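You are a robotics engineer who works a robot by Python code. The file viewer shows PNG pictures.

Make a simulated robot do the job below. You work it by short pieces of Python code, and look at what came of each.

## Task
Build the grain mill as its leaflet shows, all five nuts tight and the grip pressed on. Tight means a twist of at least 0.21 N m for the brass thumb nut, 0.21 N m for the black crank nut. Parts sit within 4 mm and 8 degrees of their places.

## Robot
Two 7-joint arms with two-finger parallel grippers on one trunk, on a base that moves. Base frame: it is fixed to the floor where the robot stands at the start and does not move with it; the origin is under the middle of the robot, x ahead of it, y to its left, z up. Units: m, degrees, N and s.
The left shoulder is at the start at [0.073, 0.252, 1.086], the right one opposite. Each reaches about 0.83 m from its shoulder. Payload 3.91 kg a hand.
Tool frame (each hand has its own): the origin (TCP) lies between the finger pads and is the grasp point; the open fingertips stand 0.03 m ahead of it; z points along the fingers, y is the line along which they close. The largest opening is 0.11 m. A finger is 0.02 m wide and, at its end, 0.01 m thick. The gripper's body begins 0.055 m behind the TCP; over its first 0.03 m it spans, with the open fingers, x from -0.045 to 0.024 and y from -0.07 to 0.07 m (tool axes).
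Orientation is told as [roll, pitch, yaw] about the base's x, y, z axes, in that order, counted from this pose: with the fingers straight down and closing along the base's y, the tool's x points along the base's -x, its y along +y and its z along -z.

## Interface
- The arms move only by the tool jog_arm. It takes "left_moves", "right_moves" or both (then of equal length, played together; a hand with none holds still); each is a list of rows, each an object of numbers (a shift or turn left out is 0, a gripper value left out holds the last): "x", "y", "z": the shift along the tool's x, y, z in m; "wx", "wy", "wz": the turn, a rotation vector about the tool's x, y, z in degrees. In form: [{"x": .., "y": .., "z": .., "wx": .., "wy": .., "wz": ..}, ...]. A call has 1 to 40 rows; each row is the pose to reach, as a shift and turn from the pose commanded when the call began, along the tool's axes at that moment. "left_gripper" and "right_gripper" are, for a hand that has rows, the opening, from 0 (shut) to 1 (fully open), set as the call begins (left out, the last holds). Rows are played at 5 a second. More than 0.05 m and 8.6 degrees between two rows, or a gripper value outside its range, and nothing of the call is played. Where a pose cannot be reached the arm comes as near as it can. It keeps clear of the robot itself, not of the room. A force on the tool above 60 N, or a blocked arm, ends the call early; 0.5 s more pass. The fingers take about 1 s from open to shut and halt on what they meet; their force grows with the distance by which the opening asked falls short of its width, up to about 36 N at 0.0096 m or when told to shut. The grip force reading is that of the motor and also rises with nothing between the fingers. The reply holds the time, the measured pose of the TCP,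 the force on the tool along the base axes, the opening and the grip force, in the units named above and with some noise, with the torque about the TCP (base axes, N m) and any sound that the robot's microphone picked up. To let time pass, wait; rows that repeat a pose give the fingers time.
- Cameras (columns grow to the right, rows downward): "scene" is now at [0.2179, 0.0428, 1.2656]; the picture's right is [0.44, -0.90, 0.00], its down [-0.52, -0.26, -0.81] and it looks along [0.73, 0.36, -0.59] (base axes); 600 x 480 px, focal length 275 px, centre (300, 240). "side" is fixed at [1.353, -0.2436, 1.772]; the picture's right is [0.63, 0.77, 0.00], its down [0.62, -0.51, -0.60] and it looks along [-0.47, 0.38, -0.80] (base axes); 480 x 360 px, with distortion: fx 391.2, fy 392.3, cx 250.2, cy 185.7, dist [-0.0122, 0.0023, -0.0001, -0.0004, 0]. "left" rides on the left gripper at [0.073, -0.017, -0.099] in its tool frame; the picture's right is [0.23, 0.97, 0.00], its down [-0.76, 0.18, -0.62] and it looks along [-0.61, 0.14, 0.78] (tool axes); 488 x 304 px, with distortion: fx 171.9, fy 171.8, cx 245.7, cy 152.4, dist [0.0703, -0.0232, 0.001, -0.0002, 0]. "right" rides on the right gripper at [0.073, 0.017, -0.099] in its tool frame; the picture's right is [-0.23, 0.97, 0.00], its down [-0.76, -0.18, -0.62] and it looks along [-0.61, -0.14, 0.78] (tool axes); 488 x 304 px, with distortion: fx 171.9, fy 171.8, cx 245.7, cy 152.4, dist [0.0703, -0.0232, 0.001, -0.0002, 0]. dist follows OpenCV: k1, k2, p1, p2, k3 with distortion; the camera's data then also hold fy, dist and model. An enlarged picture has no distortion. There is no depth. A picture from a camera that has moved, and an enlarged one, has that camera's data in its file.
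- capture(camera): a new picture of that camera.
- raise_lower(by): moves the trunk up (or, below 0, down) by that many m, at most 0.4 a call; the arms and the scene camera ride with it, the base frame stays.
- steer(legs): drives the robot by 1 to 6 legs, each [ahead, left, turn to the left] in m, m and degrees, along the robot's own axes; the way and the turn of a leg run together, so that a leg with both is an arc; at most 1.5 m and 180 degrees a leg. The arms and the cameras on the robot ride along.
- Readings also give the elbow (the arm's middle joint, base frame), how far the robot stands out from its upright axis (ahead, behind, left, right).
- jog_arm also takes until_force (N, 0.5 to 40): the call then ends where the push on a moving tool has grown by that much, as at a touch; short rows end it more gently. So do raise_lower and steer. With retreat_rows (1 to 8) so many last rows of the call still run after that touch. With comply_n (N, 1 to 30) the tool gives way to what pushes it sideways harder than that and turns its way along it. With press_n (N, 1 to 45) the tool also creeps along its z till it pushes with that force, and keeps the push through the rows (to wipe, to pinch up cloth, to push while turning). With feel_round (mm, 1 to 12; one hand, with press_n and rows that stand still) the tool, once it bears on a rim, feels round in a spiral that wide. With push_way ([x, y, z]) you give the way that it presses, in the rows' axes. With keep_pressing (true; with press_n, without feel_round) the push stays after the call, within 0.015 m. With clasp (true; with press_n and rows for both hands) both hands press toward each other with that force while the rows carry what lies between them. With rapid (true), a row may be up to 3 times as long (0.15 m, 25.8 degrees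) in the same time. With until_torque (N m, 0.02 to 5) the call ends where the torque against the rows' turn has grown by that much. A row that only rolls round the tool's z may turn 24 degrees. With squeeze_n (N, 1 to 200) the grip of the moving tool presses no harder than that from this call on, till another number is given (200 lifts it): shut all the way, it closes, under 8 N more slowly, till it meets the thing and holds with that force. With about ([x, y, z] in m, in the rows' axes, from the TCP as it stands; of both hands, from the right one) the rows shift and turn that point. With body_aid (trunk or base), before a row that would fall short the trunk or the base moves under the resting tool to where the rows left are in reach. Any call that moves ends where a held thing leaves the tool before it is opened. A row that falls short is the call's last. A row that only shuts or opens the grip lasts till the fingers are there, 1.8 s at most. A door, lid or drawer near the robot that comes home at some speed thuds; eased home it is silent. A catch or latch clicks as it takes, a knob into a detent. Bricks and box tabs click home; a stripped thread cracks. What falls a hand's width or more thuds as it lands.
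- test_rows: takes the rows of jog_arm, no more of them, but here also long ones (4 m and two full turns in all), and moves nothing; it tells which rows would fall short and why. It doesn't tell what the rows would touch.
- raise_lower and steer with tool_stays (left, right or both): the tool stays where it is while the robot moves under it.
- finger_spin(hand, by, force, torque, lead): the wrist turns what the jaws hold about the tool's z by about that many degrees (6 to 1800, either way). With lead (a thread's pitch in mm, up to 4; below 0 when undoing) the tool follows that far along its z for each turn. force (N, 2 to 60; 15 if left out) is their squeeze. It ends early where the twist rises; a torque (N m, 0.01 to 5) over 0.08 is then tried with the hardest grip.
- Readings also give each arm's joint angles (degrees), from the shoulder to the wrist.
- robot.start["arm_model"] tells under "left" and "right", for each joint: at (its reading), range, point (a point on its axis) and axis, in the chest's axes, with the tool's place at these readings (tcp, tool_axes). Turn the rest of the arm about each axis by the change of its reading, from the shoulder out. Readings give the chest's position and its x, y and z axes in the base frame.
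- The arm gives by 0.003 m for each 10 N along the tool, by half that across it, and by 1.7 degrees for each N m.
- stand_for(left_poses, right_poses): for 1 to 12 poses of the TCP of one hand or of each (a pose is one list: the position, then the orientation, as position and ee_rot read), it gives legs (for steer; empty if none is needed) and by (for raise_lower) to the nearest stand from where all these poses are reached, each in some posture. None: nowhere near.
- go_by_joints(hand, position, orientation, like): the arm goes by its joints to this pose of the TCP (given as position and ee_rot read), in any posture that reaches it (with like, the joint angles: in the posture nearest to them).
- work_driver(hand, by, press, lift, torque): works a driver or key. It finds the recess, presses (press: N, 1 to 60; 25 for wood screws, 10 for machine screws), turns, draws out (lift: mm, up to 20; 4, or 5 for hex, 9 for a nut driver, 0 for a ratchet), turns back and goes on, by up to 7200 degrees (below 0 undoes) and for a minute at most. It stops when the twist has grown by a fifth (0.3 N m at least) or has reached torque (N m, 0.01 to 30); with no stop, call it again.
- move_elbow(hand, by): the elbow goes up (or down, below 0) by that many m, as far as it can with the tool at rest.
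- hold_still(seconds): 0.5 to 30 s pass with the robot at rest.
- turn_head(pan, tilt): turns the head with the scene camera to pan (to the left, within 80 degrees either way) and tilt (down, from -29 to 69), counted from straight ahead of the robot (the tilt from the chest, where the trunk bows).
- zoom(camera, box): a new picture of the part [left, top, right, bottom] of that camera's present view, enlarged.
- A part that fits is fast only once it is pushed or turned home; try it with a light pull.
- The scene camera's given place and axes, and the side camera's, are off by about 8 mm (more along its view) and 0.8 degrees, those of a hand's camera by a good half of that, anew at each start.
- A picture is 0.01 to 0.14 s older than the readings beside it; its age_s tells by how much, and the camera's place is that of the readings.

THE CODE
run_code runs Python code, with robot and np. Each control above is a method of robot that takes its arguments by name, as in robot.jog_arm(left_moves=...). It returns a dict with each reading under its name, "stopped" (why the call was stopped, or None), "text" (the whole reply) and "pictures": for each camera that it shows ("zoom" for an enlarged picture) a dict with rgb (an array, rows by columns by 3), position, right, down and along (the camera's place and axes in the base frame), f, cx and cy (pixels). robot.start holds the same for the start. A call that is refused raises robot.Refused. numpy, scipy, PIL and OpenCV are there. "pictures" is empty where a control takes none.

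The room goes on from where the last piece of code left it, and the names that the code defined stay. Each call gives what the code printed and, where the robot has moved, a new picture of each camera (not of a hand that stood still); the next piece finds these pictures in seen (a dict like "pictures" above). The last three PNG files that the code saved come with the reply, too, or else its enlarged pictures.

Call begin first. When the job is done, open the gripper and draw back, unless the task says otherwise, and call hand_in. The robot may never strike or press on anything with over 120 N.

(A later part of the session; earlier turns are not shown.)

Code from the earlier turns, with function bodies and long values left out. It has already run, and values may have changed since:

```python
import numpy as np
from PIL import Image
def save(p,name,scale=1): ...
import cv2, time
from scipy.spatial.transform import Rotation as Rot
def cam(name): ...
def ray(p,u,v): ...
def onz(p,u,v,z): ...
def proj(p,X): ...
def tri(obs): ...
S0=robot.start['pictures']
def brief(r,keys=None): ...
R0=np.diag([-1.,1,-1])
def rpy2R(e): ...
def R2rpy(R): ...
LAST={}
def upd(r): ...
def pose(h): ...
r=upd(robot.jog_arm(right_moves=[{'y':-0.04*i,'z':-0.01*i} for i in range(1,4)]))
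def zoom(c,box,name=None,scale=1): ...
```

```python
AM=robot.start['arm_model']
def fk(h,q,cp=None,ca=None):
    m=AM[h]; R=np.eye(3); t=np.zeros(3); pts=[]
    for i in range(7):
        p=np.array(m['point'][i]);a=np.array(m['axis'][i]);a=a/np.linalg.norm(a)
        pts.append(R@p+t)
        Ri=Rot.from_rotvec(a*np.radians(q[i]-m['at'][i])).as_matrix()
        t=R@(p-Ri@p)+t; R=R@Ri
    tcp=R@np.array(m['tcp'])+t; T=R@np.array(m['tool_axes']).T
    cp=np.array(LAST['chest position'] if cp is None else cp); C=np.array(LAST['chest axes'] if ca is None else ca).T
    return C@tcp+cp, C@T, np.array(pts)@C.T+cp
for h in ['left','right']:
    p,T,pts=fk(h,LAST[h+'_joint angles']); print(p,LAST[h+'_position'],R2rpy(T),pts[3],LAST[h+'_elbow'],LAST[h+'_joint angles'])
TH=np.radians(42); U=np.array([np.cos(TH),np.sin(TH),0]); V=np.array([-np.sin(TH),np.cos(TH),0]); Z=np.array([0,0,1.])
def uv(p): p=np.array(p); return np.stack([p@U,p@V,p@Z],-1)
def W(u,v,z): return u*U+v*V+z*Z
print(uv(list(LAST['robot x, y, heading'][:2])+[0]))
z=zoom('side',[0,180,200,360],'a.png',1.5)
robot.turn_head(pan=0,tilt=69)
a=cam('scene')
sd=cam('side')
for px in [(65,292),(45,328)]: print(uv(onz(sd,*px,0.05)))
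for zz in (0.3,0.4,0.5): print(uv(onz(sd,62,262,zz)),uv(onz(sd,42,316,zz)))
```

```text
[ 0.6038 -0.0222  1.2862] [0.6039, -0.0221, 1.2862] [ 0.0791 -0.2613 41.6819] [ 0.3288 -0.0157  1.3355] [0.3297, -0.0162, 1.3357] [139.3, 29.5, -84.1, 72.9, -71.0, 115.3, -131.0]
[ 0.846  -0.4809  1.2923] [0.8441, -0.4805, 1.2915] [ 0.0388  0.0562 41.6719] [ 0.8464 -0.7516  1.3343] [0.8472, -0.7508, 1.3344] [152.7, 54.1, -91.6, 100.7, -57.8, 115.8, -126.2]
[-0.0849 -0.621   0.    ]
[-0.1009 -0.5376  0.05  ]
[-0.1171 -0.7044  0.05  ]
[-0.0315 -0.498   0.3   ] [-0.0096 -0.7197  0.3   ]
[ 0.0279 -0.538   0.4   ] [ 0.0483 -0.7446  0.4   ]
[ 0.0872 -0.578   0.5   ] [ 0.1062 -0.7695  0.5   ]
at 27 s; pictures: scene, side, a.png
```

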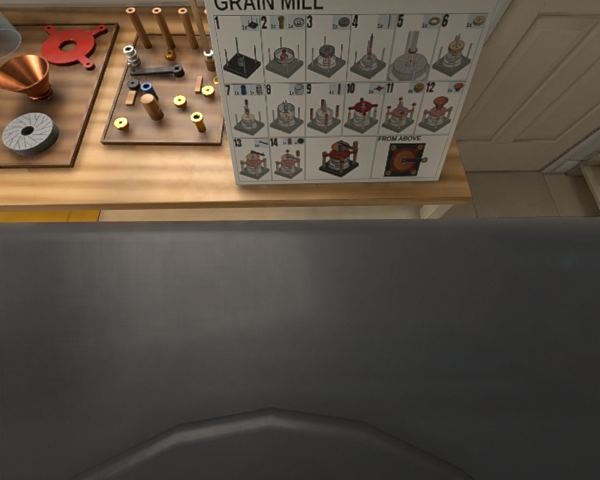

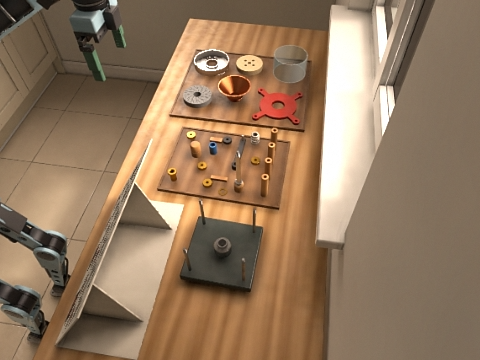

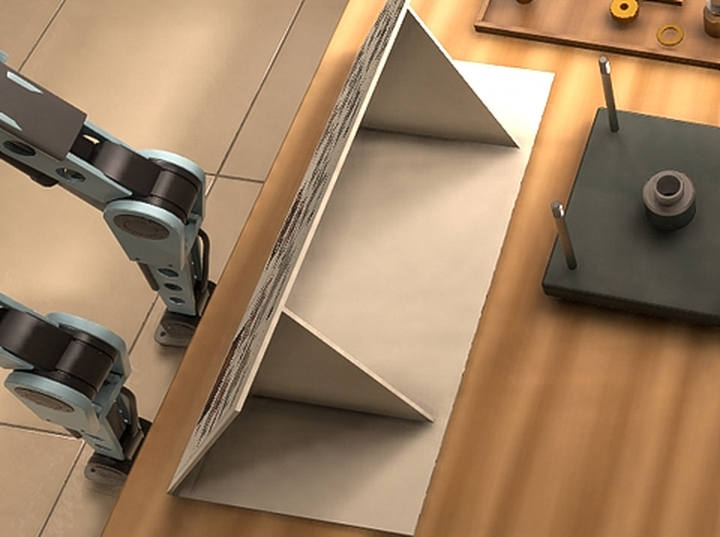

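```python
def base():
    x,y,h=LAST['robot x, y, heading']; return uv([x,y,0])[:2],h
def goto_stand(u,v,hd=42,side_first=True):
    x,y,h=LAST['robot x, y, heading']
    d=W(u,v,0)[:2]-np.array([x,y]); c,s=np.cos(np.radians(h)),np.sin(np.radians(h))
    a=c*d[0]+s*d[1]; l=-s*d[0]+c*d[1]
    if side_first and a>0.03 and abs(l)>0.03: legs=[[0,l,0],[a,0,0]]
    else: legs=[[a,l,0]]
    if abs(hd-h)>1.5: legs.append([0,0,hd-h])
    r=upd(robot.steer(legs=[[float(x) for x in L] for L in legs]))
    print('steer',r['stopped'],base())
    return r
robot.turn_head(pan=0,tilt=45)
r=goto_stand(0.12,-0.30); print(r['text'])
```

```text
steer stopped in leg 2: the robot was blocked (the scanner: something stands in the base's way); the commanded pose is now the measured one (array([ 0.0725, -0.3001]), 41.4)
t: 37.0
left_position: [0.504, 0.3161, 1.2865]
left_ee_rot: [0.1, -0.3, 41.4]
left_contact_force: [-0.9, -0.1, 0.1]
left_moment: [0.0, 0.02, 0.03]
left_gripper_width: 0.11
left_gripper_force: 0.0
left_joint angles: [139.3, 29.5, -84.1, 73.0, -71.0, 115.3, -131.0]
left_elbow: [0.2269, 0.3235, 1.3345]
right_position: [0.7456, -0.1443, 1.2917]
right_ee_rot: [-0.1, 0.0, 41.5]
right_contact_force: [-0.9, 0.5, 0.2]
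right_moment: [-0.01, -0.03, 0.02]
right_gripper_width: 0.1099
right_gripper_force: 0.0
right_joint angles: [152.7, 54.0, -91.6, 100.7, -57.9, 115.8, -126.1]
right_elbow: [0.7441, -0.4122, 1.334]
trunk travel left (down, up): [-0.447, 0.067]
robot x, y, heading: [0.2547, -0.1745, 41.4]
stands out: [0.568, 0.28, 0.461, 0.572]
chest position: [0.2738, -0.158, 1.1955]
chest axes: [[0.6994, 0.6177, -0.3595], [-0.662, 0.7495, 0.0], [0.2695, 0.238, 0.9331]]
head pan, tilt: [0.0, 45.0]
stops so far: 1
stopped in leg 2: the robot was blocked (the scanner: something stands in the base's way); the commanded pose is now the measured one
at 37 s; pictures: scene, right, left, side
```

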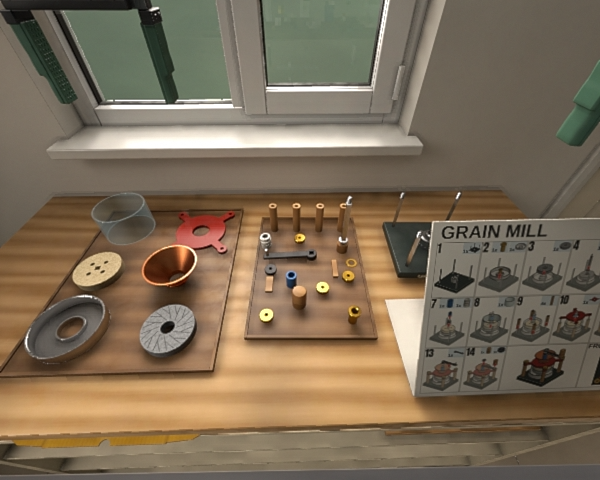

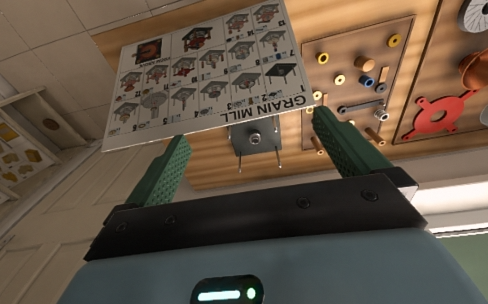

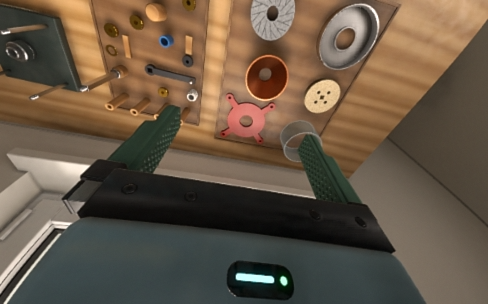

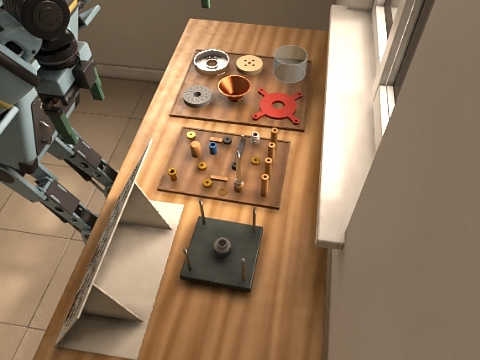

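```python
def Rt(psi=0,pitch=0,roll=0):
    # tool orientation in table frame: yaw psi from the table normal; pitch>0 leans the fingers toward the robot
    return Rot.from_euler('z',42+psi,degrees=True).as_matrix()@Rot.from_euler('xy',[roll,pitch],degrees=True).as_matrix()@R0
def rows_to(p0,Ra,wps,step=0.04,astep=8.0):
    rows=[];pc,Rc=p0,Ra
    for p1,R1 in wps:
        rv=Rot.from_matrix(Rc.T@R1).as_rotvec()
        n=max(1,int(np.ceil(max(np.linalg.norm(p1-pc)/step,np.degrees(np.linalg.norm(rv))/astep))))
        for i in range(1,n+1):
            p=pc+(p1-pc)*i/n; R=Rc@Rot.from_rotvec(rv*i/n).as_matrix()
            d=Ra.T@(p-p0); w=np.degrees(Rot.from_matrix(Ra.T@R).as_rotvec())
            rows.append(dict(zip(['x','y','z','wx','wy','wz'],[float(x) for x in np.r_[d,w]])))
        pc,Rc=p1,R1
    return rows
def jog(h,rows,grip=None,**kw):
    a={h+'_moves':rows}
    if grip is not None: a[h+'_gripper']=float(grip)
    r=upd(robot.jog_arm(**a,**kw))
    if r['stopped']: print('STOPPED:',r['stopped'])
    return r
def st(h):
    p,R=pose(h); e=R2rpy(Rot.from_euler('z',-42,degrees=True).as_matrix()@R)
    F=uv(LAST[h+'_contact_force']); M=uv(LAST[h+'_moment'])
    print(h,'uvz',uv(p),'rpy',np.round(e,1),'F',np.round(F,1),'M',np.round(M,2),'w',LAST[h+'_gripper_width'],'gf',LAST[h+'_gripper_force'])
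def extra(r):
    L=[l for l in r['text'].split('\n') if not any(l.startswith(k) for k in ['t:','left_','right_','trunk t','robot x','stands out','chest ','head pan','stops so'])]
    if L: print('  >>',' | '.join(L))
def test(h,p,R):
    p0,Ra=pose(h); rows=rows_to(p0,Ra,[(p,R)],step=0.1,astep=20)
    r=robot.test_rows(**{h+'_moves':rows}); return r['text']
for tgt in [(0.55,-0.22,1.12,0),(0.55,-0.22,1.12,-40),(0.55,-0.22,1.12,-80),(0.55,-0.2,1.12,40)]:
    print(tgt,test('left',W(*tgt[:3]),Rt(tgt[3])))
print(robot.stand_for(right_poses=[list(W(0.78,-0.69,1.0))+[0,0,42],list(W(0.78,-0.55,1.1))+[0,0,42],list(W(0.71,-0.62,0.9))+[0,0,42]]))
print(robot.stand_for(left_poses=[list(W(0.78,-0.69,1.0))+[0,0,42],list(W(0.78,-0.55,1.1))+[0,0,42],list(W(0.71,-0.62,0.9))+[0,0,42]]))
```

```text
(0.55, -0.22, 1.12, 0) every row is in reach
(0.55, -0.22, 1.12, -40) every row is in reach
(0.55, -0.22, 1.12, -80) left hand would fall short: row 4 (row 4: joint 6, 7 at its end (1 is at the shoulder); short by 0.044 m and 17.0 degrees; another posture of the arm reaches the last pose; with body_aid the robot looks for a place from which the rows are in reach)
(0.55, -0.2, 1.12, 40) every row is in reach
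{'stopped': None, 'text': 'legs: [[-0.075, -0.15, 0.0], [0.0, 0.0, 60.0]]\nby: 0.0', 'legs': [[-0.075, -0.15, 0.0], [0.0, 0.0, 60.0]], 'by': 0.0, 'pictures': {}}
{'stopped': None, 'text': 'legs: [[0.525, -0.975, 0.0]]\nby: 0.0', 'legs': [[0.525, -0.975, 0.0]], 'by': 0.0, 'pictures': {}}
at 37 s; pictures: scene, side
```

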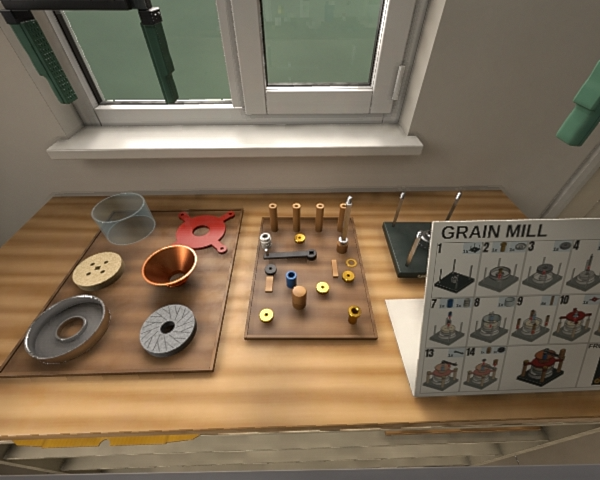

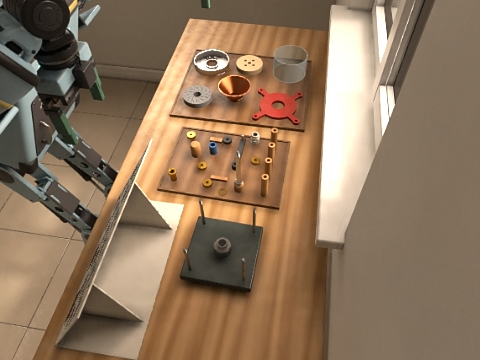

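```python
def move(h,p,R=None,grip=None,step=0.04,astep=8.0,via=(),fix=1,tol=0.0004,quiet=False,**kw):
    p0,Ra=pose(h); R=Ra if R is None else R; p=np.array(p,float)
    rows=rows_to(p0,Ra,list(via)+[(p,R)],step,astep)
    assert len(rows)<=40,len(rows)
    r=jog(h,rows,grip,**kw)
    for i in range(fix):
        if r['stopped']: break
        p0,Ra=pose(h); e=np.linalg.norm(p-p0); ea=np.degrees(Rot.from_matrix(Ra.T@R).magnitude())
        if e>0.01 or ea>4: print('FAR OFF',e,ea); break
        if e<tol and ea<0.25: break
        r=jog(h,rows_to(p0,Ra,[(p,R)]))
    if not quiet: st(h); extra(r)
    return r
t0=time.time()
r=move('left',W(0.55,-0.25,1.10),Rt(0))
print(time.time()-t0);t0=time.time()
a=cam('left')
print(time.time()-t0);t0=time.time()
z=zoom('left',[122,0,366,152],'a.png',2)
print(time.time()-t0,z['rgb'].shape,{k:v for k,v in z.items() if k!='rgb'})
print(LAST['left_joint angles'])
```

```text
left uvz [ 0.5498 -0.2502  1.0988] rpy [-0.2  0.  -0. ] F [0.7 0.2 0.8] M [-0.01 -0.01  0.  ] w 0.11 gf 0.0
  >> left joints allow a turn about the tool's z of: [60.0, -310.0]
1.3816049098968506
0.8131623268127441
1.217721700668335 (308, 488, 3) {'position': array([0.5339, 0.1211, 1.2005]), 'right': array([-0.8204,  0.5717, -0.0023]), 'down': array([0.4461, 0.6427, 0.6227]), 'along': array([ 0.3575,  0.5099, -0.7824]), 'f': 353.5, 'cx': 247.0, 'cy': 305.7, 'age_s': 0.044}
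[132.8, 19.5, -99.8, 92.3, -70.2, 86.8, -108.9]
at 39 s; pictures: scene, left, side, a.png
```

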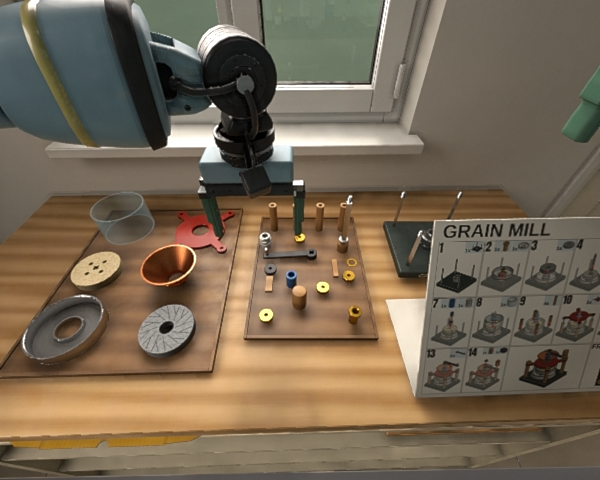

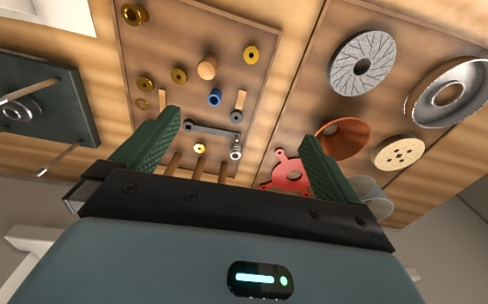

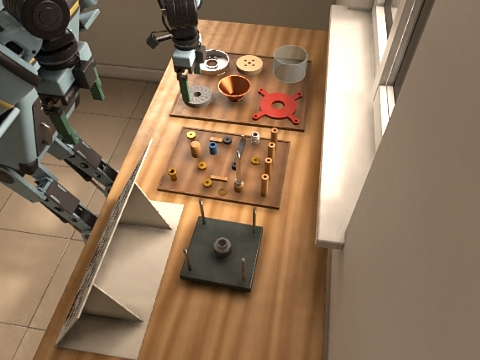

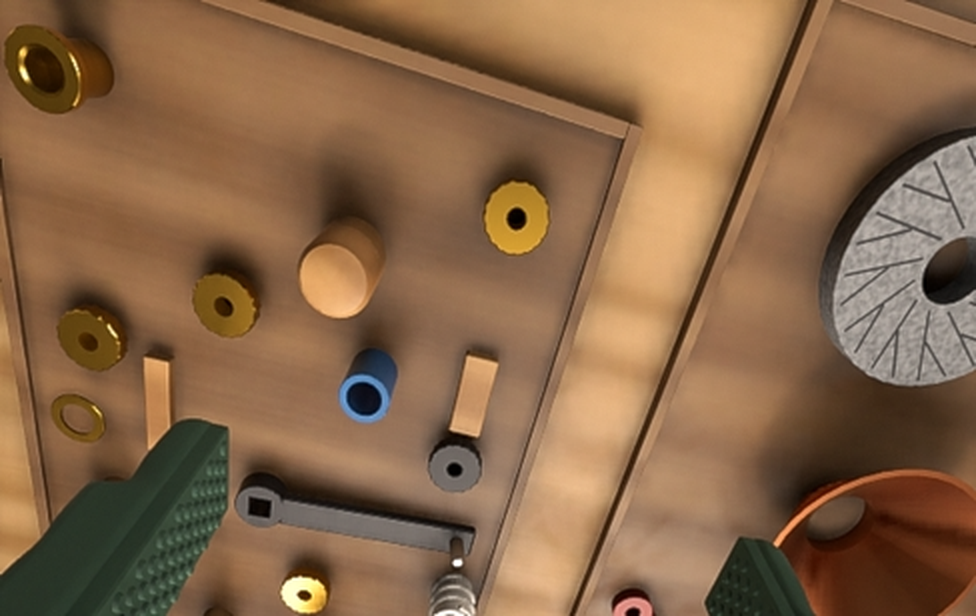

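```python
sc=cam('scene'); sd=cam('side')
X,e=tri([(a,361,64),(sc,167,325),(sd,197,93)]); print(uv(X),e)
STONE=X
FULL={c:{k:v for k,v in S0[c].items() if k!='rgb'} for c in S0}
def camR(p): return np.stack([p['right'],p['down'],p['along']],1)
def nomcam(h):
    # nominal camera pose from tool pose
    s=1 if h=='left' else -1
    p,R=pose(h); R00=rpy2R(robot.start[h+'_ee_rot']); p00=np.array(robot.start[h+'_position'])
    Rc=R00.T@camR(S0[h]); tc=R00.T@(S0[h]['position']-p00)
    d=dict(FULL[h]); M=R@Rc; d.update(position=p+R@tc,right=M[:,0],down=M[:,1],along=M[:,2]); return d
SZ={'left':(488,304),'right':(488,304),'scene':(600,480),'side':(480,360)}
def look(c,X,half,p=None,name=None,scale=2):
    # enlarged picture round the point X, half = half height of field in m
    if p is None: p=nomcam(c) if c in('left','right') else (FULL['side'] if c=='side' else cam('scene'))
    u,v=proj(p,X)[0]; d=(np.array(X)-p['position'])@p['along']; w,hh=SZ[c]
    b=max(half*p['f']/d,hh/12); a_=b*w/hh
    a_=min(a_,w/2); b=min(b,hh/2)
    u=np.clip(u,a_,w-a_); v=np.clip(v,b,hh-b)
    return zoom(c,[u-a_,v-b,u+a_,v+b],name,scale)
CALL=[]
def calpose(h,X,psi,pitch,roll,dist,off=(0,0)):
    # tool pose so that X is seen in the camera between the fingers, above them in the picture
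    R=Rt(psi,pitch,roll); s=-1 if h=='left' else 1
    c=np.array([0.073,0.017*s,-0.099]); d=np.array([-0.15+off[0],-0.04*s+off[1],1.0]); d/=np.linalg.norm(d)
    return X-R@(c+d*dist),R
for ps in [(0,0,0,0.28),(45,0,0,0.28),(90,0,0,0.28),(-40,0,0,0.28),(0,-30,0,0.3),(0,20,0,0.3),(0,0,25,0.3),(0,0,-25,0.3)]:
    p,R=calpose('left',X,*ps); print(ps,uv(p),test('left',p,R)[:150])
```

```text
[ 0.4994 -0.0607  0.8815] [0.0069, 0.0046, 0.0026]
(0, 0, 0, 0.28) [ 0.5309 -0.0548  1.0592] every row is in reach
(45, 0, 0, 0.28) [ 0.5174 -0.0343  1.0592] every row is in reach
(90, 0, 0, 0.28) [ 0.4934 -0.0292  1.0592] every row is in reach
(-40, 0, 0, 0.28) [ 0.5273 -0.0764  1.0592] every row is in reach
(0, -30, 0, 0.3) [ 0.4253 -0.0556  1.0667] left hand would fall short: row 3 (row 3: joint 4 at its end (1 is at the shoulder); short by 0.037 m and 5.0 degrees; the last pose is in reach with 
(0, 20, 0, 0.3) [ 0.5937 -0.0556  1.0573] every row is in reach
(0, 0, 25, 0.3) [ 0.5279 -0.1395  1.0626] every row is in reach
(0, 0, -25, 0.3) [0.5279 0.0274 1.0582] every row is in reach
at 39 s; pictures: scene, side
```

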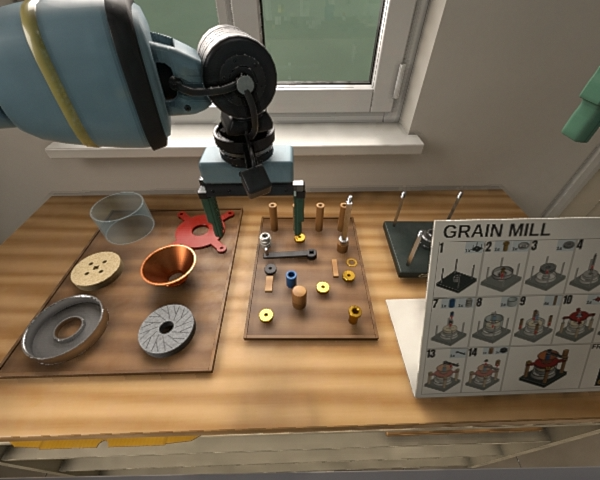

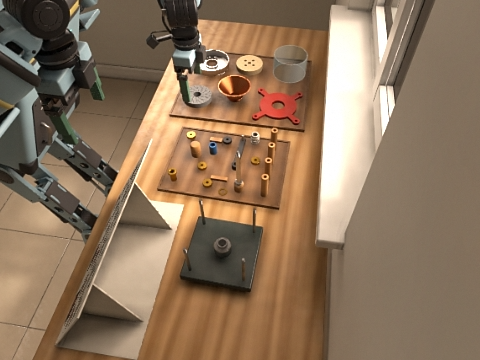

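```python
def reach(h,p,R): return test(h,p,R).startswith('every')
def montage(ims,name,cols=3,scale=1):
    ims=[Image.fromarray(np.asarray(i['rgb'] if isinstance(i,dict) else i).astype(np.uint8)) for i in ims]
    w=max(i.width for i in ims);h=max(i.height for i in ims);rows=(len(ims)+cols-1)//cols
    M=Image.new('RGB',(w*cols,h*rows))
    for k,i in enumerate(ims): M.paste(i,((k%cols)*w,(k//cols)*h))
    if scale!=1: M=M.resize((int(M.width*scale),int(M.height*scale)),Image.LANCZOS)
    M.save(name)
CALL=[]
for ps in [(0,0,0,0.28),(0,0,0,0.20),(0,20,0,0.28),(0,0,25,0.28),(-45,0,0,0.26),(0,0,-25,0.28),(45,0,0,0.26),(90,0,0,0.24),(135,0,0,0.26),(90,-20,0,0.28),(30,-15,0,0.26)]:
    p,R=calpose('left',STONE,*ps)
    if not reach('left',p,R): print('skip',ps); continue
    r=move('left',p,R,fix=0,quiet=True); r=upd(robot.hold_still(seconds=0.5))
    z=look('left',STONE,0.055); z['tool']=pose('left'); CALL.append(z)
montage(CALL,'a.png',4,0.6)
st('left')
```

```text
left uvz [ 0.4899 -0.0586  1.0416] rpy [ -0.3 -15.3  29.8] F [ 0.8  0.2 -0.4] M [ 0.01 -0.01  0.02] w 0.11 gf 0.1
at 63 s; pictures: scene, left, side, a.png
```

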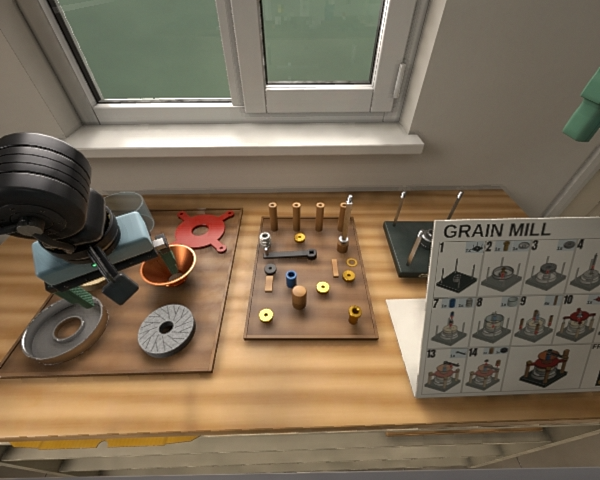

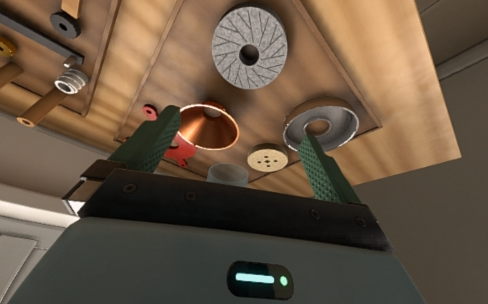

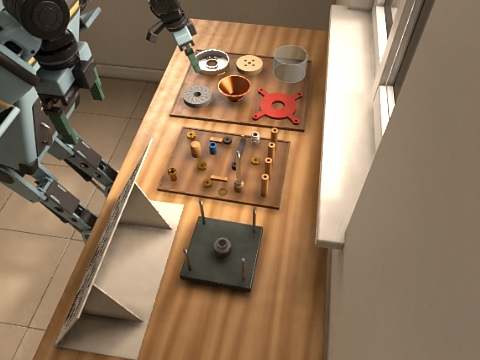

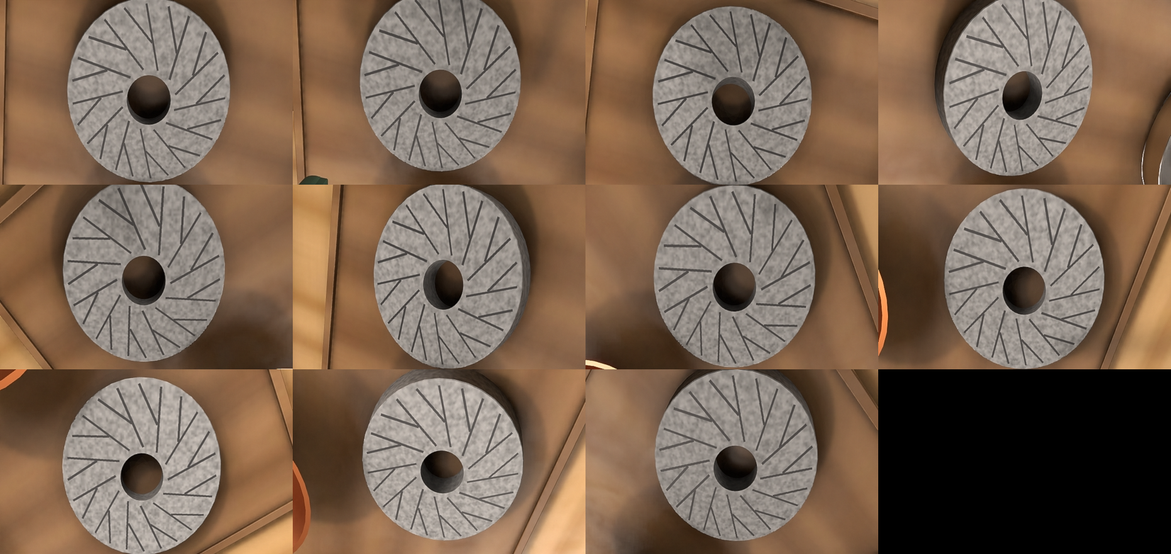

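```python
for ps,off in [((0,0,0,0.20),(-0.5,0.1)),((0,0,0,0.32),(-0.5,0.1)),((0,0,0,0.26),(0,0.55)),((0,0,0,0.26),(0,-0.55)),((70,0,0,0.2),(-0.5,0.1))]:
    p,R=calpose('left',STONE,*ps,off=off)
    if p[2]<0.97 : p=p+Z*(0.97-p[2])
    if uv(p)[1]<-0.17 and p[2]<1.05: print('low',uv(p)); continue
    if not reach('left',p,R): print('skip',ps); continue
    r=move('left',p,R,via=[(pose('left')[0]*[1,1,0]+Z*max(1.03,pose('left')[0][2]),pose('left')[1]),(p*[1,1,0]+Z*max(1.03,p[2]),R)],fix=0,quiet=True); r=upd(robot.hold_still(seconds=0.5))
    z=look('left',STONE,0.055); z['tool']=pose('left'); CALL.append(z)
from scipy.optimize import least_squares
DEL={'left':np.zeros(6),'right':np.zeros(6),'scene':np.zeros(6),'side':np.zeros(6)}
def orthoR(M):
    u_,s_,v_=np.linalg.svd(M); return u_@v_
def corr(p,c,d=None):
    d=DEL[c] if d is None else d
    M=orthoR(camR(p)); M2=M@Rot.from_rotvec(d[3:]).as_matrix()
    q=dict(p); q.update(position=np.array(p['position'])+M@d[:3],right=M2[:,0],down=M2[:,1],along=M2[:,2]); return q
def planegrid(C,e1,e2,res,n):
    g=(np.arange(n)-(n-1)/2)*res; A,B=np.meshgrid(g,g)
    return C+A[...,None]*e1+B[...,None]*e2
def ortho(p,C,res=0.0003,n=340,e1=None,e2=None):
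    e1=-V if e1 is None else e1; e2=-U if e2 is None else e2
    G=planegrid(np.array(C),e1,e2,res,n); m=proj(p,G.reshape(-1,3)).reshape(n,n,2).astype(np.float32)
    return cv2.remap(np.asarray(p['rgb']).astype(np.uint8),m[...,0],m[...,1],cv2.INTER_CUBIC),G,m
def hp(im,s=6):
    g=cv2.cvtColor(im,cv2.COLOR_RGB2GRAY).astype(np.float32); g=cv2.GaussianBlur(g,(0,0),1.0); b=cv2.GaussianBlur(g,(0,0),s)
    return (g-b)/(b+10)
def subpix(Rm):
    _,mx,_,(x,y)=cv2.minMaxLoc(Rm)
    if x in(0,Rm.shape[1]-1) or y in(0,Rm.shape[0]-1): return x,y,-1
    dx=(Rm[y,x-1]-Rm[y,x+1])/(2*(Rm[y,x-1]-2*mx+Rm[y,x+1])); dy=(Rm[y-1,x]-Rm[y+1,x])/(2*(Rm[y-1,x]-2*mx+Rm[y+1,x]))
    return x+dx,y+dy,mx
def match(ref,im,pts,w=22,s=30):
    out=[]
    for (x,y) in pts:
        T=ref[y-w:y+w+1,x-w:x+w+1]; I=cv2.copyMakeBorder(im,s,s,s,s,cv2.BORDER_CONSTANT,value=0)[y-w:y+w+1+2*s,x-w:x+w+1+2*s]
        a,b,m=subpix(cv2.matchTemplate(I,T,cv2.TM_CCOEFF_NORMED)); out.append((x+a-s,y+b-s,m))
    return np.array(out)
ims=[ortho(z,STONE)[0] for z in CALL]
montage(ims,'a.png',6,0.5)
```

```text
low [ 0.539  -0.1748  1.0046]
at 73 s; pictures: scene, left, side, a.png
```

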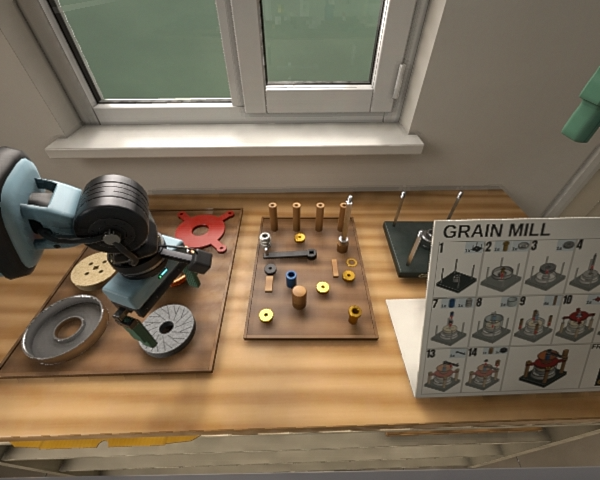

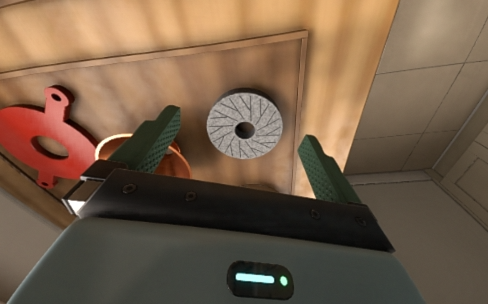

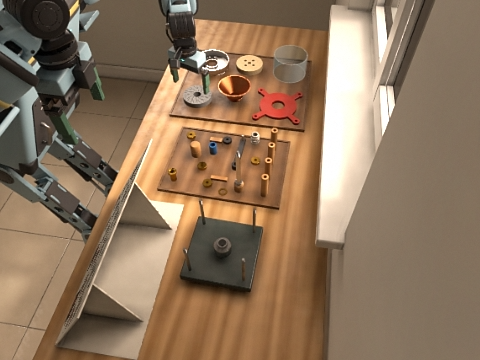

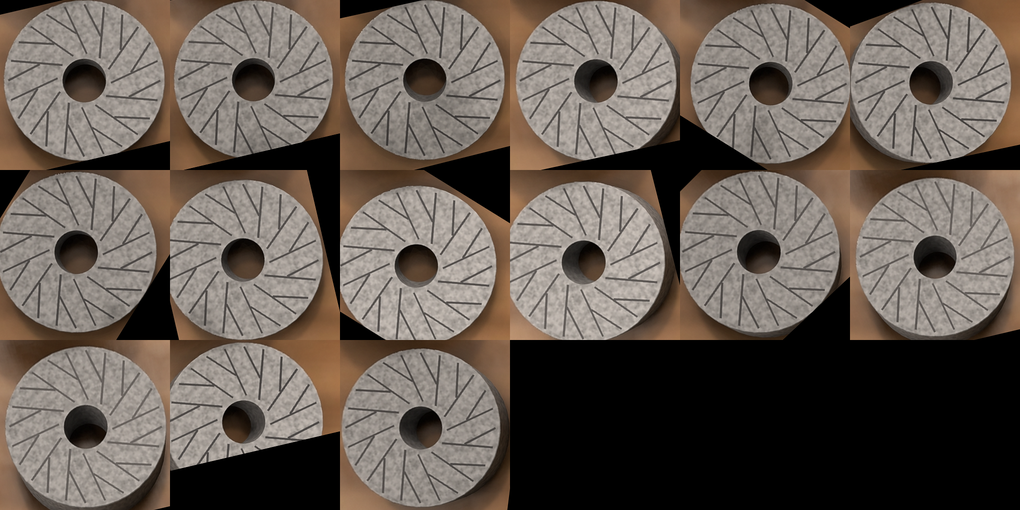

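```python
def getobs(views,cams,C,ref,res=0.0003,n=340,s=45,pts=None,e1=None,e2=None,thr=0.6,w=22):
    obs=[]
    for i,(z,c) in enumerate(zip(views,cams)):
        q=corr(z,c); im,G,m=ortho(q,C,res,n,e1,e2); M=match(ref,hp(im),pts,w=w,s=s)
        ok=M[:,2]>thr
        if ok.sum()<3: print('few',i); continue
        d=M[:,:2]-np.array(pts); md=np.median(d[ok],0); ok&=np.linalg.norm(d-md,axis=1)<6
        E1=-V if e1 is None else e1; E2=-U if e2 is None else e2
        for j in np.where(ok)[0]:
            X=C+(M[j,0]-(n-1)/2)*res*E1+(M[j,1]-(n-1)/2)*res*E2; u,v=proj(q,X)[0]
            hh,ww=z['rgb'].shape[:2]
            if 20<u<ww-20 and 20<v<hh-20: obs.append((i,j,u,v))
    return np.array(obs)
im0=ortho(CALL[0],STONE)[0]; ref=hp(im0)
c0=np.array([168,160]); pts=[tuple(int(x) for x in c0+r_*np.array([np.cos(t),np.sin(t)])) for r_,k in((85,8),(122,14)) for t in np.linspace(0,2*np.pi,k,endpoint=False)]
def pin(q,X):
    X=X-q['position']; zc=X@q['along']; return np.stack([q['cx']+q['f']*(X@q['right'])/zc,q['cy']+q.get('fy',q['f'])*(X@q['down'])/zc],-1),zc
def ba(views,cams,obs,free,P0,extra_pp=False):
    n=len(P0)
    def unpack(x):
        D={c:DEL[c] for c in DEL}
        for k,c in enumerate(free): D[c]=x[6*k:6*k+6]
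        o=6*len(free); P=np.c_[x[o+1:].reshape(n,2),np.full(n,x[o])]
        return D,P
    def f(x):
        D,P=unpack(x); out=[]
        for i,(z,c) in enumerate(zip(views,cams)):
            o=obs[obs[:,0]==i]
            if not len(o): continue
            q=corr(z,c,D[c]); pp,zc=pin(q,P[o[:,1].astype(int)]); out.append(((pp-o[:,2:])*(zc/q['f'])[:,None]*1000).ravel())
        pri=[D[c]/np.r_[[0.006]*3,[0.012]*3]*0.1 for c in free]
        return np.concatenate(out+pri+[(P[:,:2]-P0[:,:2]).ravel()*0.01])
    x0=np.concatenate([DEL[c] for c in free]+[[P0[0,2]],P0[:,:2].ravel()])
    s=least_squares(f,x0,loss='soft_l1',f_scale=0.2,x_scale=0.001); D,P=unpack(s.x)
    res=f(s.x)[:2*len(obs)].reshape(-1,2)
    cov=np.linalg.inv(s.jac.T@s.jac)*np.mean(res**2)
    return D,P,res,np.sqrt(np.diag(cov))[:6*len(free)+1]
P0=np.array([STONE+(x-169.5)*0.0003*-V+(y-169.5)*0.0003*-U for x,y in pts])
for it in range(2):
    obs=getobs(CALL,['left']*len(CALL),STONE if it==0 else ST2,ref,pts=pts)
    D,P,res,sg=ba(CALL,['left']*len(CALL),obs,['left'],P0)
    DEL['left']=D['left']; ST2=np.r_[STONE[:2],P[0,2]]
    print(len(obs),'rms mm',res.std(),'t mm',D['left'][:3]*1000,'deg',np.degrees(D['left'][3:]),'z',P[0,2],sg*1000)
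print([np.round(res[obs[:,0]==i].mean(0),2) for i in range(len(CALL))])
```

```text
322 rms mm 0.5449495173958298 t mm [  0.9512  -1.7986 -10.405 ] deg [-0.1003  0.2238 -0.0654] z 0.8791819774706667 [0.3968 0.5262 0.538  2.3485 1.3291 1.0993 0.2734]
322 rms mm 0.5385379327849584 t mm [  1.052   -1.8099 -10.3342] deg [-0.098   0.1959 -0.0631] z 0.879192688872806 [0.383  0.5411 0.5579 2.4366 1.2937 1.0754 0.2805]
[array([0.27, 0.01]), array([ 0.13, -0.63]), array([0.27, 0.76]), array([0.05, 0.21]), array([-0.08, -0.28]), array([-0.81,  1.25]), array([ 0.34, -0.54]), array([ 0.11, -0.14]), array([0.09, 0.88]), array([-1.38, -0.19]), array([0.01, 0.04]), array([-0.08,  0.05]), array([ 0.01, -0.85]), array([-1.05,  0.38]), array([-0.21,  0.03])]
at 73 s; pictures: none, as the robot has not moved
```

```python
for z in CALL[:15]:
    p,R=z['tool']; print(np.round(R.T@(z['position']-p)*1000,1),np.round(np.degrees(Rot.from_matrix((R.T@orthoR(camR(z)))@(CALL[0]['tool'][1].T@orthoR(camR(CALL[0]))).T).as_rotvec()),2),z['f'],z['cx'],z['cy'],z['age_s'])
T=[]
for i in range(4):
    r=upd(robot.hold_still(seconds=0.7)); z=look('left',STONE,0.055); T.append(z)
    M=match(ref,hp(ortho(corr(z,'left'),ST2)[0]),pts,s=45); ok=M[:,2]>0.6
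    print(r['t'],r['left_position'],r['left_ee_rot'],z['position'],z['along'],r['chest position'],np.median((M[:,:2]-np.array(pts))[ok],0)*0.3)
```

```text
[ 73.6 -19.1 -99.4] [0. 0. 0.] 692.8 244.5 554.0 0.019
[  72.2  -17.4 -100.4] [ 0.1  -0.14  0.09] 491.2 243.0 426.6 0.018
[  74.5  -19.3 -100.3] [ 0.05 -0.1   0.06] 681.9 236.9 545.9 0.016
[  72.8  -17.5 -100.6] [ 0.01 -0.07  0.06] 687.4 234.9 545.2 0.048
[ 73.1 -18.  -98.8] [ 0.06 -0.16  0.1 ] 636.2 239.2 517.4 0.029
[ 75.1 -17.1 -99.8] [ 0.13 -0.02  0.28] 681.9 240.7 545.9 0.043
[ 73.5 -17.6 -99.5] [ 0.01 -0.13  0.06] 636.2 239.2 519.3 0.041
[ 73.  -16.8 -99.1] [-0.05 -0.03  0.02] 588.5 238.0 493.1 0.039
[  74.3  -16.1 -100.8] [-0.03 -0.14  0.24] 627.0 239.2 512.2 0.038
[ 73.3 -15.5 -99. ] [ 0.09 -0.16  0.17] 686.9 242.8 543.0 0.035
[  73.2  -17.3 -100.6] [ 0.07 -0.07  0.16] 631.6 237.4 516.6 0.016
[  74.4  -17.4 -100.2] [ 0.1  -0.17  0.08] 610.6 248.1 244.9 0.047
[  73.3  -17.3 -100.8] [-0.05 -0.16  0.11] 885.7 249.9 227.8 0.029
[ 74.7 -16.7 -98.7] [-0.1  -0.16  0.13] 536.6 598.0 458.4 0.027
[  73.9  -16.7 -100. ] [0.1  0.03 0.16] 602.1 251.4 240.2 0.024
73.5 [0.4295, 0.2576, 0.9697] [-0.1, -0.3, 111.7] [0.4725 0.1946 1.0694] [-0.3545  0.5145 -0.7807] [0.2743, -0.1574, 1.1915] [-0.7915  6.2896]
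74.2 [0.4295, 0.2576, 0.9697] [-0.1, -0.3, 111.7] [0.4725 0.1945 1.0693] [-0.3545  0.5145 -0.7807] [0.2743, -0.1574, 1.1915] [-0.7214  6.3009]
74.9 [0.4295, 0.2576, 0.9697] [-0.1, -0.3, 111.7] [0.4725 0.1945 1.0693] [-0.3545  0.5145 -0.7807] [0.2743, -0.1574, 1.1915] [-0.7359  6.2892]
75.6 [0.4295, 0.2576, 0.9697] [-0.1, -0.3, 111.7] [0.4725 0.1945 1.0693] [-0.3545  0.5145 -0.7807] [0.2743, -0.1574, 1.1915] [-0.736   6.2879]
at 76 s; pictures: scene, side, 135_zoom.png, 137_zoom.png, 139_zoom.png
```

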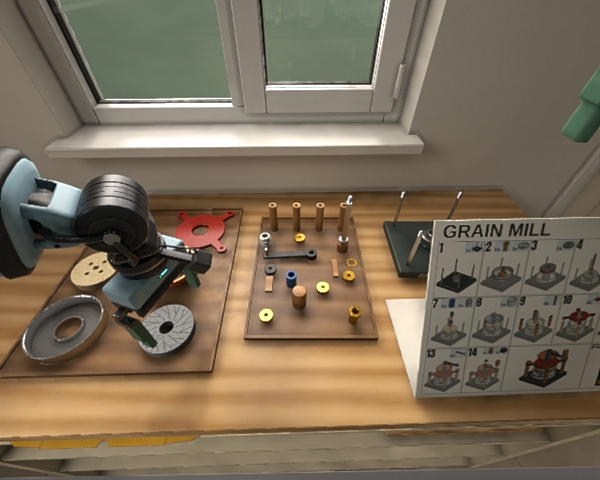

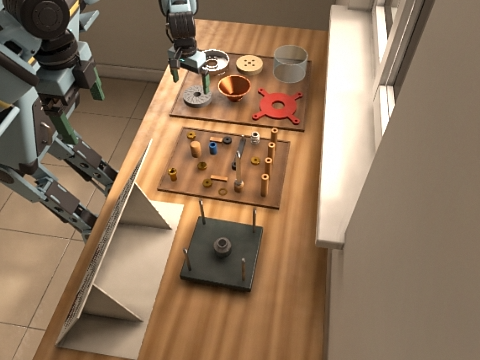

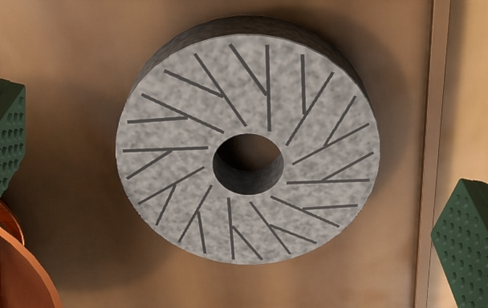

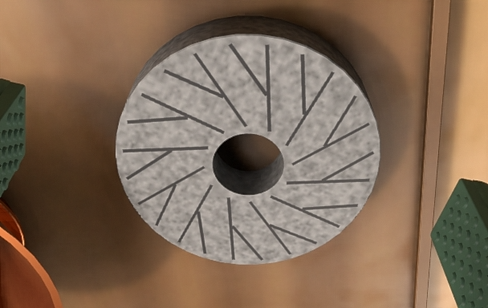

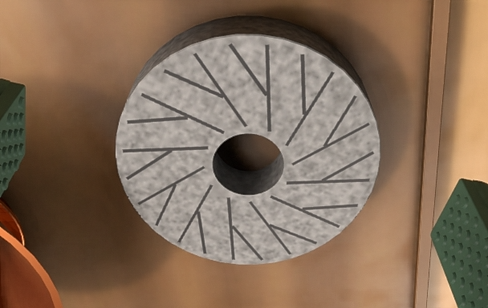

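```python
Rc0={};tc0={}
Rc0['left']=orthoR(np.mean([z['tool'][1].T@camR(z) for z in CALL],0)); tc0['left']=np.mean([z['tool'][1].T@(z['position']-z['tool'][0]) for z in CALL],0)
def viatool(z,h):
    p,R=z['tool']; M=R@Rc0[h]; q=dict(z); q.update(position=p+R@tc0[h],right=M[:,0],down=M[:,1],along=M[:,2]); return q
C2=[viatool(z,'left') for z in CALL]
D,P,res,sg=ba(C2,['left']*len(CALL),obs,['left'],P0)
print(len(obs),'rms mm',res.std(),'t mm',D['left'][:3]*1000,'deg',np.degrees(D['left'][3:]),'z',P[0,2],sg*1000)
print([np.round(res[obs[:,0]==i].mean(0),2) for i in range(len(CALL))])
print([np.round(res[obs[:,0]==i].std(0),2) for i in range(len(CALL))])
print(Rc0['left'],tc0['left'])
```

```text
322 rms mm 0.540925931534276 t mm [ 1.0802 -2.3043 -8.1245] deg [-0.0682  0.275  -0.2378] z 0.8779160761118087 [0.4781 0.5777 0.6677 2.6832 1.9538 1.4984 0.2061]
[array([-0.53, -1.  ]), array([-0.01,  1.11]), array([-1.01, -0.06]), array([-0.12,  0.98]), array([-0.08, -0.38]), array([ 0.32, -0.52]), array([ 0.09, -0.06]), array([0.2 , 0.08]), array([0.64, 0.05]), array([-0.61,  0.  ]), array([-0.  ,  0.26]), array([0.13, 0.09]), array([0.41, 0.73]), array([ 0.82, -1.  ]), array([-0.58, -0.21])]
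[array([0.1, 0.1]), array([0.08, 0.13]), array([0.07, 0.12]), array([0.1 , 0.09]), array([0.07, 0.14]), array([0.17, 0.22]), array([0.1 , 0.08]), array([0.14, 0.12]), array([0.2 , 0.15]), array([0.1 , 0.08]), array([0.11, 0.11]), array([0.11, 0.09]), array([0.08, 0.08]), array([0.13, 0.11]), array([0.12, 0.1 ])]
[[ 0.2273 -0.7618 -0.6067]
 [ 0.9738  0.1776  0.1418]
 [-0.0003 -0.623   0.7822]] [ 0.0737 -0.0173 -0.0999]
at 76 s; pictures: none, as the robot has not moved
```

```python
def blend(a,b,w=0.5):
    M=orthoR((1-w)*camR(a)+w*camR(b)); q=dict(a); q.update(position=(1-w)*a['position']+w*b['position'],right=M[:,0],down=M[:,1],along=M[:,2]); return q
for w in (0.5,):
    C3=[blend(a,b,w) for a,b in zip(CALL,C2)]
    D,P,res,sg=ba(C3,['left']*len(CALL),obs,['left'],P0)
    print(w,'rms mm',res.std(),'t mm',D['left'][:3]*1000,'deg',np.degrees(D['left'][3:]),'z',P[0,2],sg*1000)
def truepos(z):
    # camera position from the picture, holding the reported orientation
    o=getobs([z],['left'],ST2,ref,pts=pts); q=corr(z,'left')
    def f(x):
        q2=dict(q);q2['position']=q['position']+x; return (pin(q2,P[o[:,1].astype(int)])[0]-o[:,2:]).ravel()
    return q['position']+least_squares(f,np.zeros(3),x_scale=0.001).x
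first=None
for mv in [{'x':0},{'x':0.002},{'x':0.002},{'x':-0.004},{'y':0.003},{'y':-0.003},{'z':-0.02},{'z':-0.02},{'z':0.04},{'x':0.0005},{'x':0.0005}]:
    r=jog('left',[mv]); z=look('left',STONE,0.055); p,R=pose('left'); tp=truepos(z)
    if first is None: first=(p,z['position'],tp,R)
    Rr=first[3]
    print(mv,'tool',np.round(Rr.T@(p-first[0])*1000,1),'cam',np.round(Rr.T@(z['position']-first[1])*1000,1),'img',np.round(Rr.T@(tp-first[2])*1000,1),r['left_ee_rot'],r['t'])
save(z,'a.png',0.3)
```

```text
0.5 rms mm 0.33340149157485516 t mm [ 1.6511 -1.8358 -8.9967] deg [-0.0398  0.1023 -0.153 ] z 0.8785635339736904 [0.2449 0.1916 0.1531 0.6684 0.9883 0.6831 0.1174]
{'x': 0} tool [0. 0. 0.] cam [0. 0. 0.] img [0. 0. 0.] [-0.1, -0.3, 111.7] 75.8
{'x': 0.002} tool [ 1.4 -1.6  0.2] cam [ 2.1 -1.7  0.2] img [ 1.4 -0.3  0.2] [-0.1, -0.3, 111.7] 76.4
{'x': 0.002} tool [ 4.1 -0.8 -0.2] cam [ 4.1 -2.   1.9] img [ 3.8 -0.6  1.4] [-0.1, -0.3, 111.7] 76.8
{'x': -0.004} tool [ 1.2 -1.4  0.3] cam [ 1.5 -1.2  1.1] img [ 0.  -0.1  1.2] [-0.1, -0.2, 111.6] 77.5
{'y': 0.003} tool [-0.3  1.8  1.9] cam [-1.4  0.7  0.9] img [-0.3  3.3  1.4] [-0.2, -0.2, 111.7] 78.0
{'y': -0.003} tool [ 0.4 -0.1  1.1] cam [ 0.4 -1.6  0.9] img [-0.3 -0.5  1.4] [-0.1, -0.2, 111.7] 78.5
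{'z': -0.02} tool [ -0.1  -0.6 -21. ] cam [ -1.   -0.9 -20.8] img [ -0.5  -0.6 -19.9] [-0.1, -0.1, 111.7] 79.3
{'z': -0.02} tool [  1.   -1.3 -39.3] cam [ -0.   -0.8 -39.1] img [  0.1  -0.2 -39.5] [-0.2, -0.2, 111.7] 80.0
{'z': 0.04} tool [ 0.3 -0.4 -0.4] cam [ 1.1  0.1 -0.2] img [ 0.  -0.1  0.5] [-0.1, -0.2, 111.6] 80.7
{'x': 0.0005} tool [ 0.4 -0.4 -0.4] cam [ 1.2  0.3 -0.3] img [0.1 0.1 0.4] [-0.1, -0.1, 111.7] 81.1
{'x': 0.0005} tool [ 0.6 -0.4 -0.8] cam [ 0.9 -0.8 -0.5] img [ 0.9 -0.5  0.4] [-0.1, -0.1, 111.7] 81.4
at 81 s; pictures: scene, side, a.png
```

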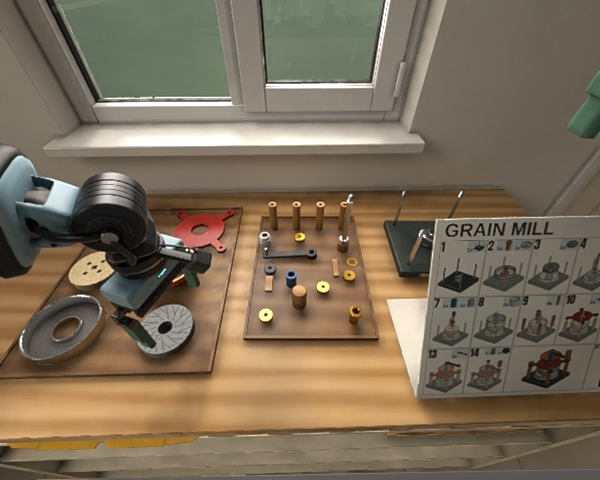

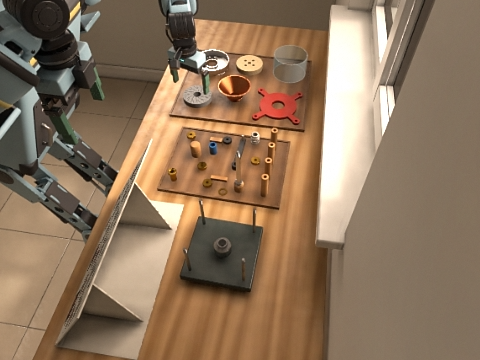

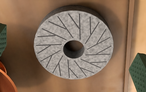

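```python
DEL['left']=D['left']; ST2=np.r_[STONE[:2],P[0,2]]
EST={h:[pose(h)[0],pose(h)[1],0.0006**2] for h in ('left','right')}   # estimate of the commanded pose
def fuse(h,p,R,sp=0.0006,kr=0.3):
    e=EST[h]; K=e[2]/(e[2]+sp**2); e[0]=e[0]+K*(p-e[0]); e[2]*=(1-K)
    e[1]=e[1]@Rot.from_rotvec(kr*Rot.from_matrix(e[1].T@R).as_rotvec()).as_matrix()
def reset(h):
    p,R=pose(h); EST[h]=[p,R,0.0006**2]
def jog(h,rows,grip=None,free=True,**kw):
    a={h+'_moves':rows}
    if grip is not None: a[h+'_gripper']=float(grip)
    r=upd(robot.jog_arm(**a,**kw))
    p0,Ra,var=EST[h]; L=rows[-1]; d=np.array([L.get(k,0) for k in 'xyz']); w=np.array([L.get(k,0) for k in('wx','wy','wz')])
    if r['stopped'] or any(k in kw for k in('press_n','comply_n','about','body_aid')):
        reset(h)
        if r['stopped']: print('STOPPED:',r['stopped'])
    else:
        n=np.linalg.norm(d)+np.linalg.norm(w)*0.002
        EST[h]=[p0+Ra@d,Ra@Rot.from_rotvec(np.radians(w)).as_matrix(),var+(0.00012+min(n*0.004,0.0006))**2]
        p,R=pose(h)
        if np.linalg.norm(p-EST[h][0])>0.005: print('off by',np.round(uv(p-EST[h][0])*1000,1)); 
        if free: 
            if np.linalg.norm(p-EST[h][0])>0.005: reset(h)
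            else: fuse(h,p,R)
    return r
def move(h,p,R=None,grip=None,step=0.04,astep=8.0,via=(),quiet=False,hold=0,**kw):
    p0,Ra,_=EST[h]; R=Ra if R is None else R; p=np.array(p,float)
    rows=rows_to(p0,Ra,list(via)+[(p,R)],step,astep); rows+=[rows[-1]]*hold
    assert len(rows)<=40,len(rows)
    r=jog(h,rows,grip,**kw)
    if not quiet: st(h); extra(r)
    return r
def shot(h,X,half,name=None,scale=2,rough=None):
    # corrected enlarged picture of a hand camera, with the pose averaged
    z=look(h,X,half,name=name,scale=scale); z['tool']=(EST[h][0].copy(),EST[h][1].copy()); z['raw']={k:z[k] for k in('position','right','down','along')}
    q=blend(z,viatool(z,h),0.65); q=corr(q,h); q['cam']=h; return q
SV=[]
TR=W(0.62,-0.32,0.87)
move('left',W(0.49,-0.06,1.09),Rt(30),quiet=True)
for tgt,R in [((0.62,-0.28,1.08),Rt(0)),((0.55,-0.16,1.05),Rt(-45,-15)),((0.50,-0.32,1.05),Rt(0,-20)),((0.62,-0.36,1.08),Rt(50,0))]:
    p=W(*tgt)
    if not reach('left',p,R): print('skip',tgt,test('left',p,R)[:200]); continue
    move('left',p,R,hold=2)
    SV.append([shot('left',W(0.55,-0.31,0.87),0.09),shot('left',W(0.69,-0.31,0.89),0.09)])
montage([s for v in SV for s in v],'a.png',2,1)
```

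```text
left uvz [ 0.6205 -0.2807  1.0795] rpy [ 0.2 -0.1 -0. ] F [ 0.1  0.2 -0.1] M [-0.03 -0.    0.03] w 0.11 gf 0.1
  >> left joints allow a turn about the tool's z of: [50.0, -310.0]
left uvz [ 0.5478 -0.1595  1.0494] rpy [ -0.2 -15.2 -44.7] F [ 1.3 -0.  -0.4] M [-0.01  0.01  0.04] w 0.11 gf 0.1
  >> left joints allow a turn about the tool's z of: [10.0, -340.0]
left uvz [ 0.5    -0.3209  1.0502] rpy [  0.2 -20.1   0.1] F [ 0.1  0.1 -0.2] M [ 0.02 -0.01  0.03] w 0.11 gf 0.1
  >> left joints allow a turn about the tool's z of: [90.0, -250.0]
left uvz [ 0.6195 -0.3593  1.0776] rpy [ 0.1  0.1 50.2] F [-0.9  0.  -0.6] M [0.01 0.02 0.02] w 0.11 gf 0.0
  >> left joints allow a turn about the tool's z of: [100.0, -250.0]
at 91 s; pictures: scene, left, side, a.png
```

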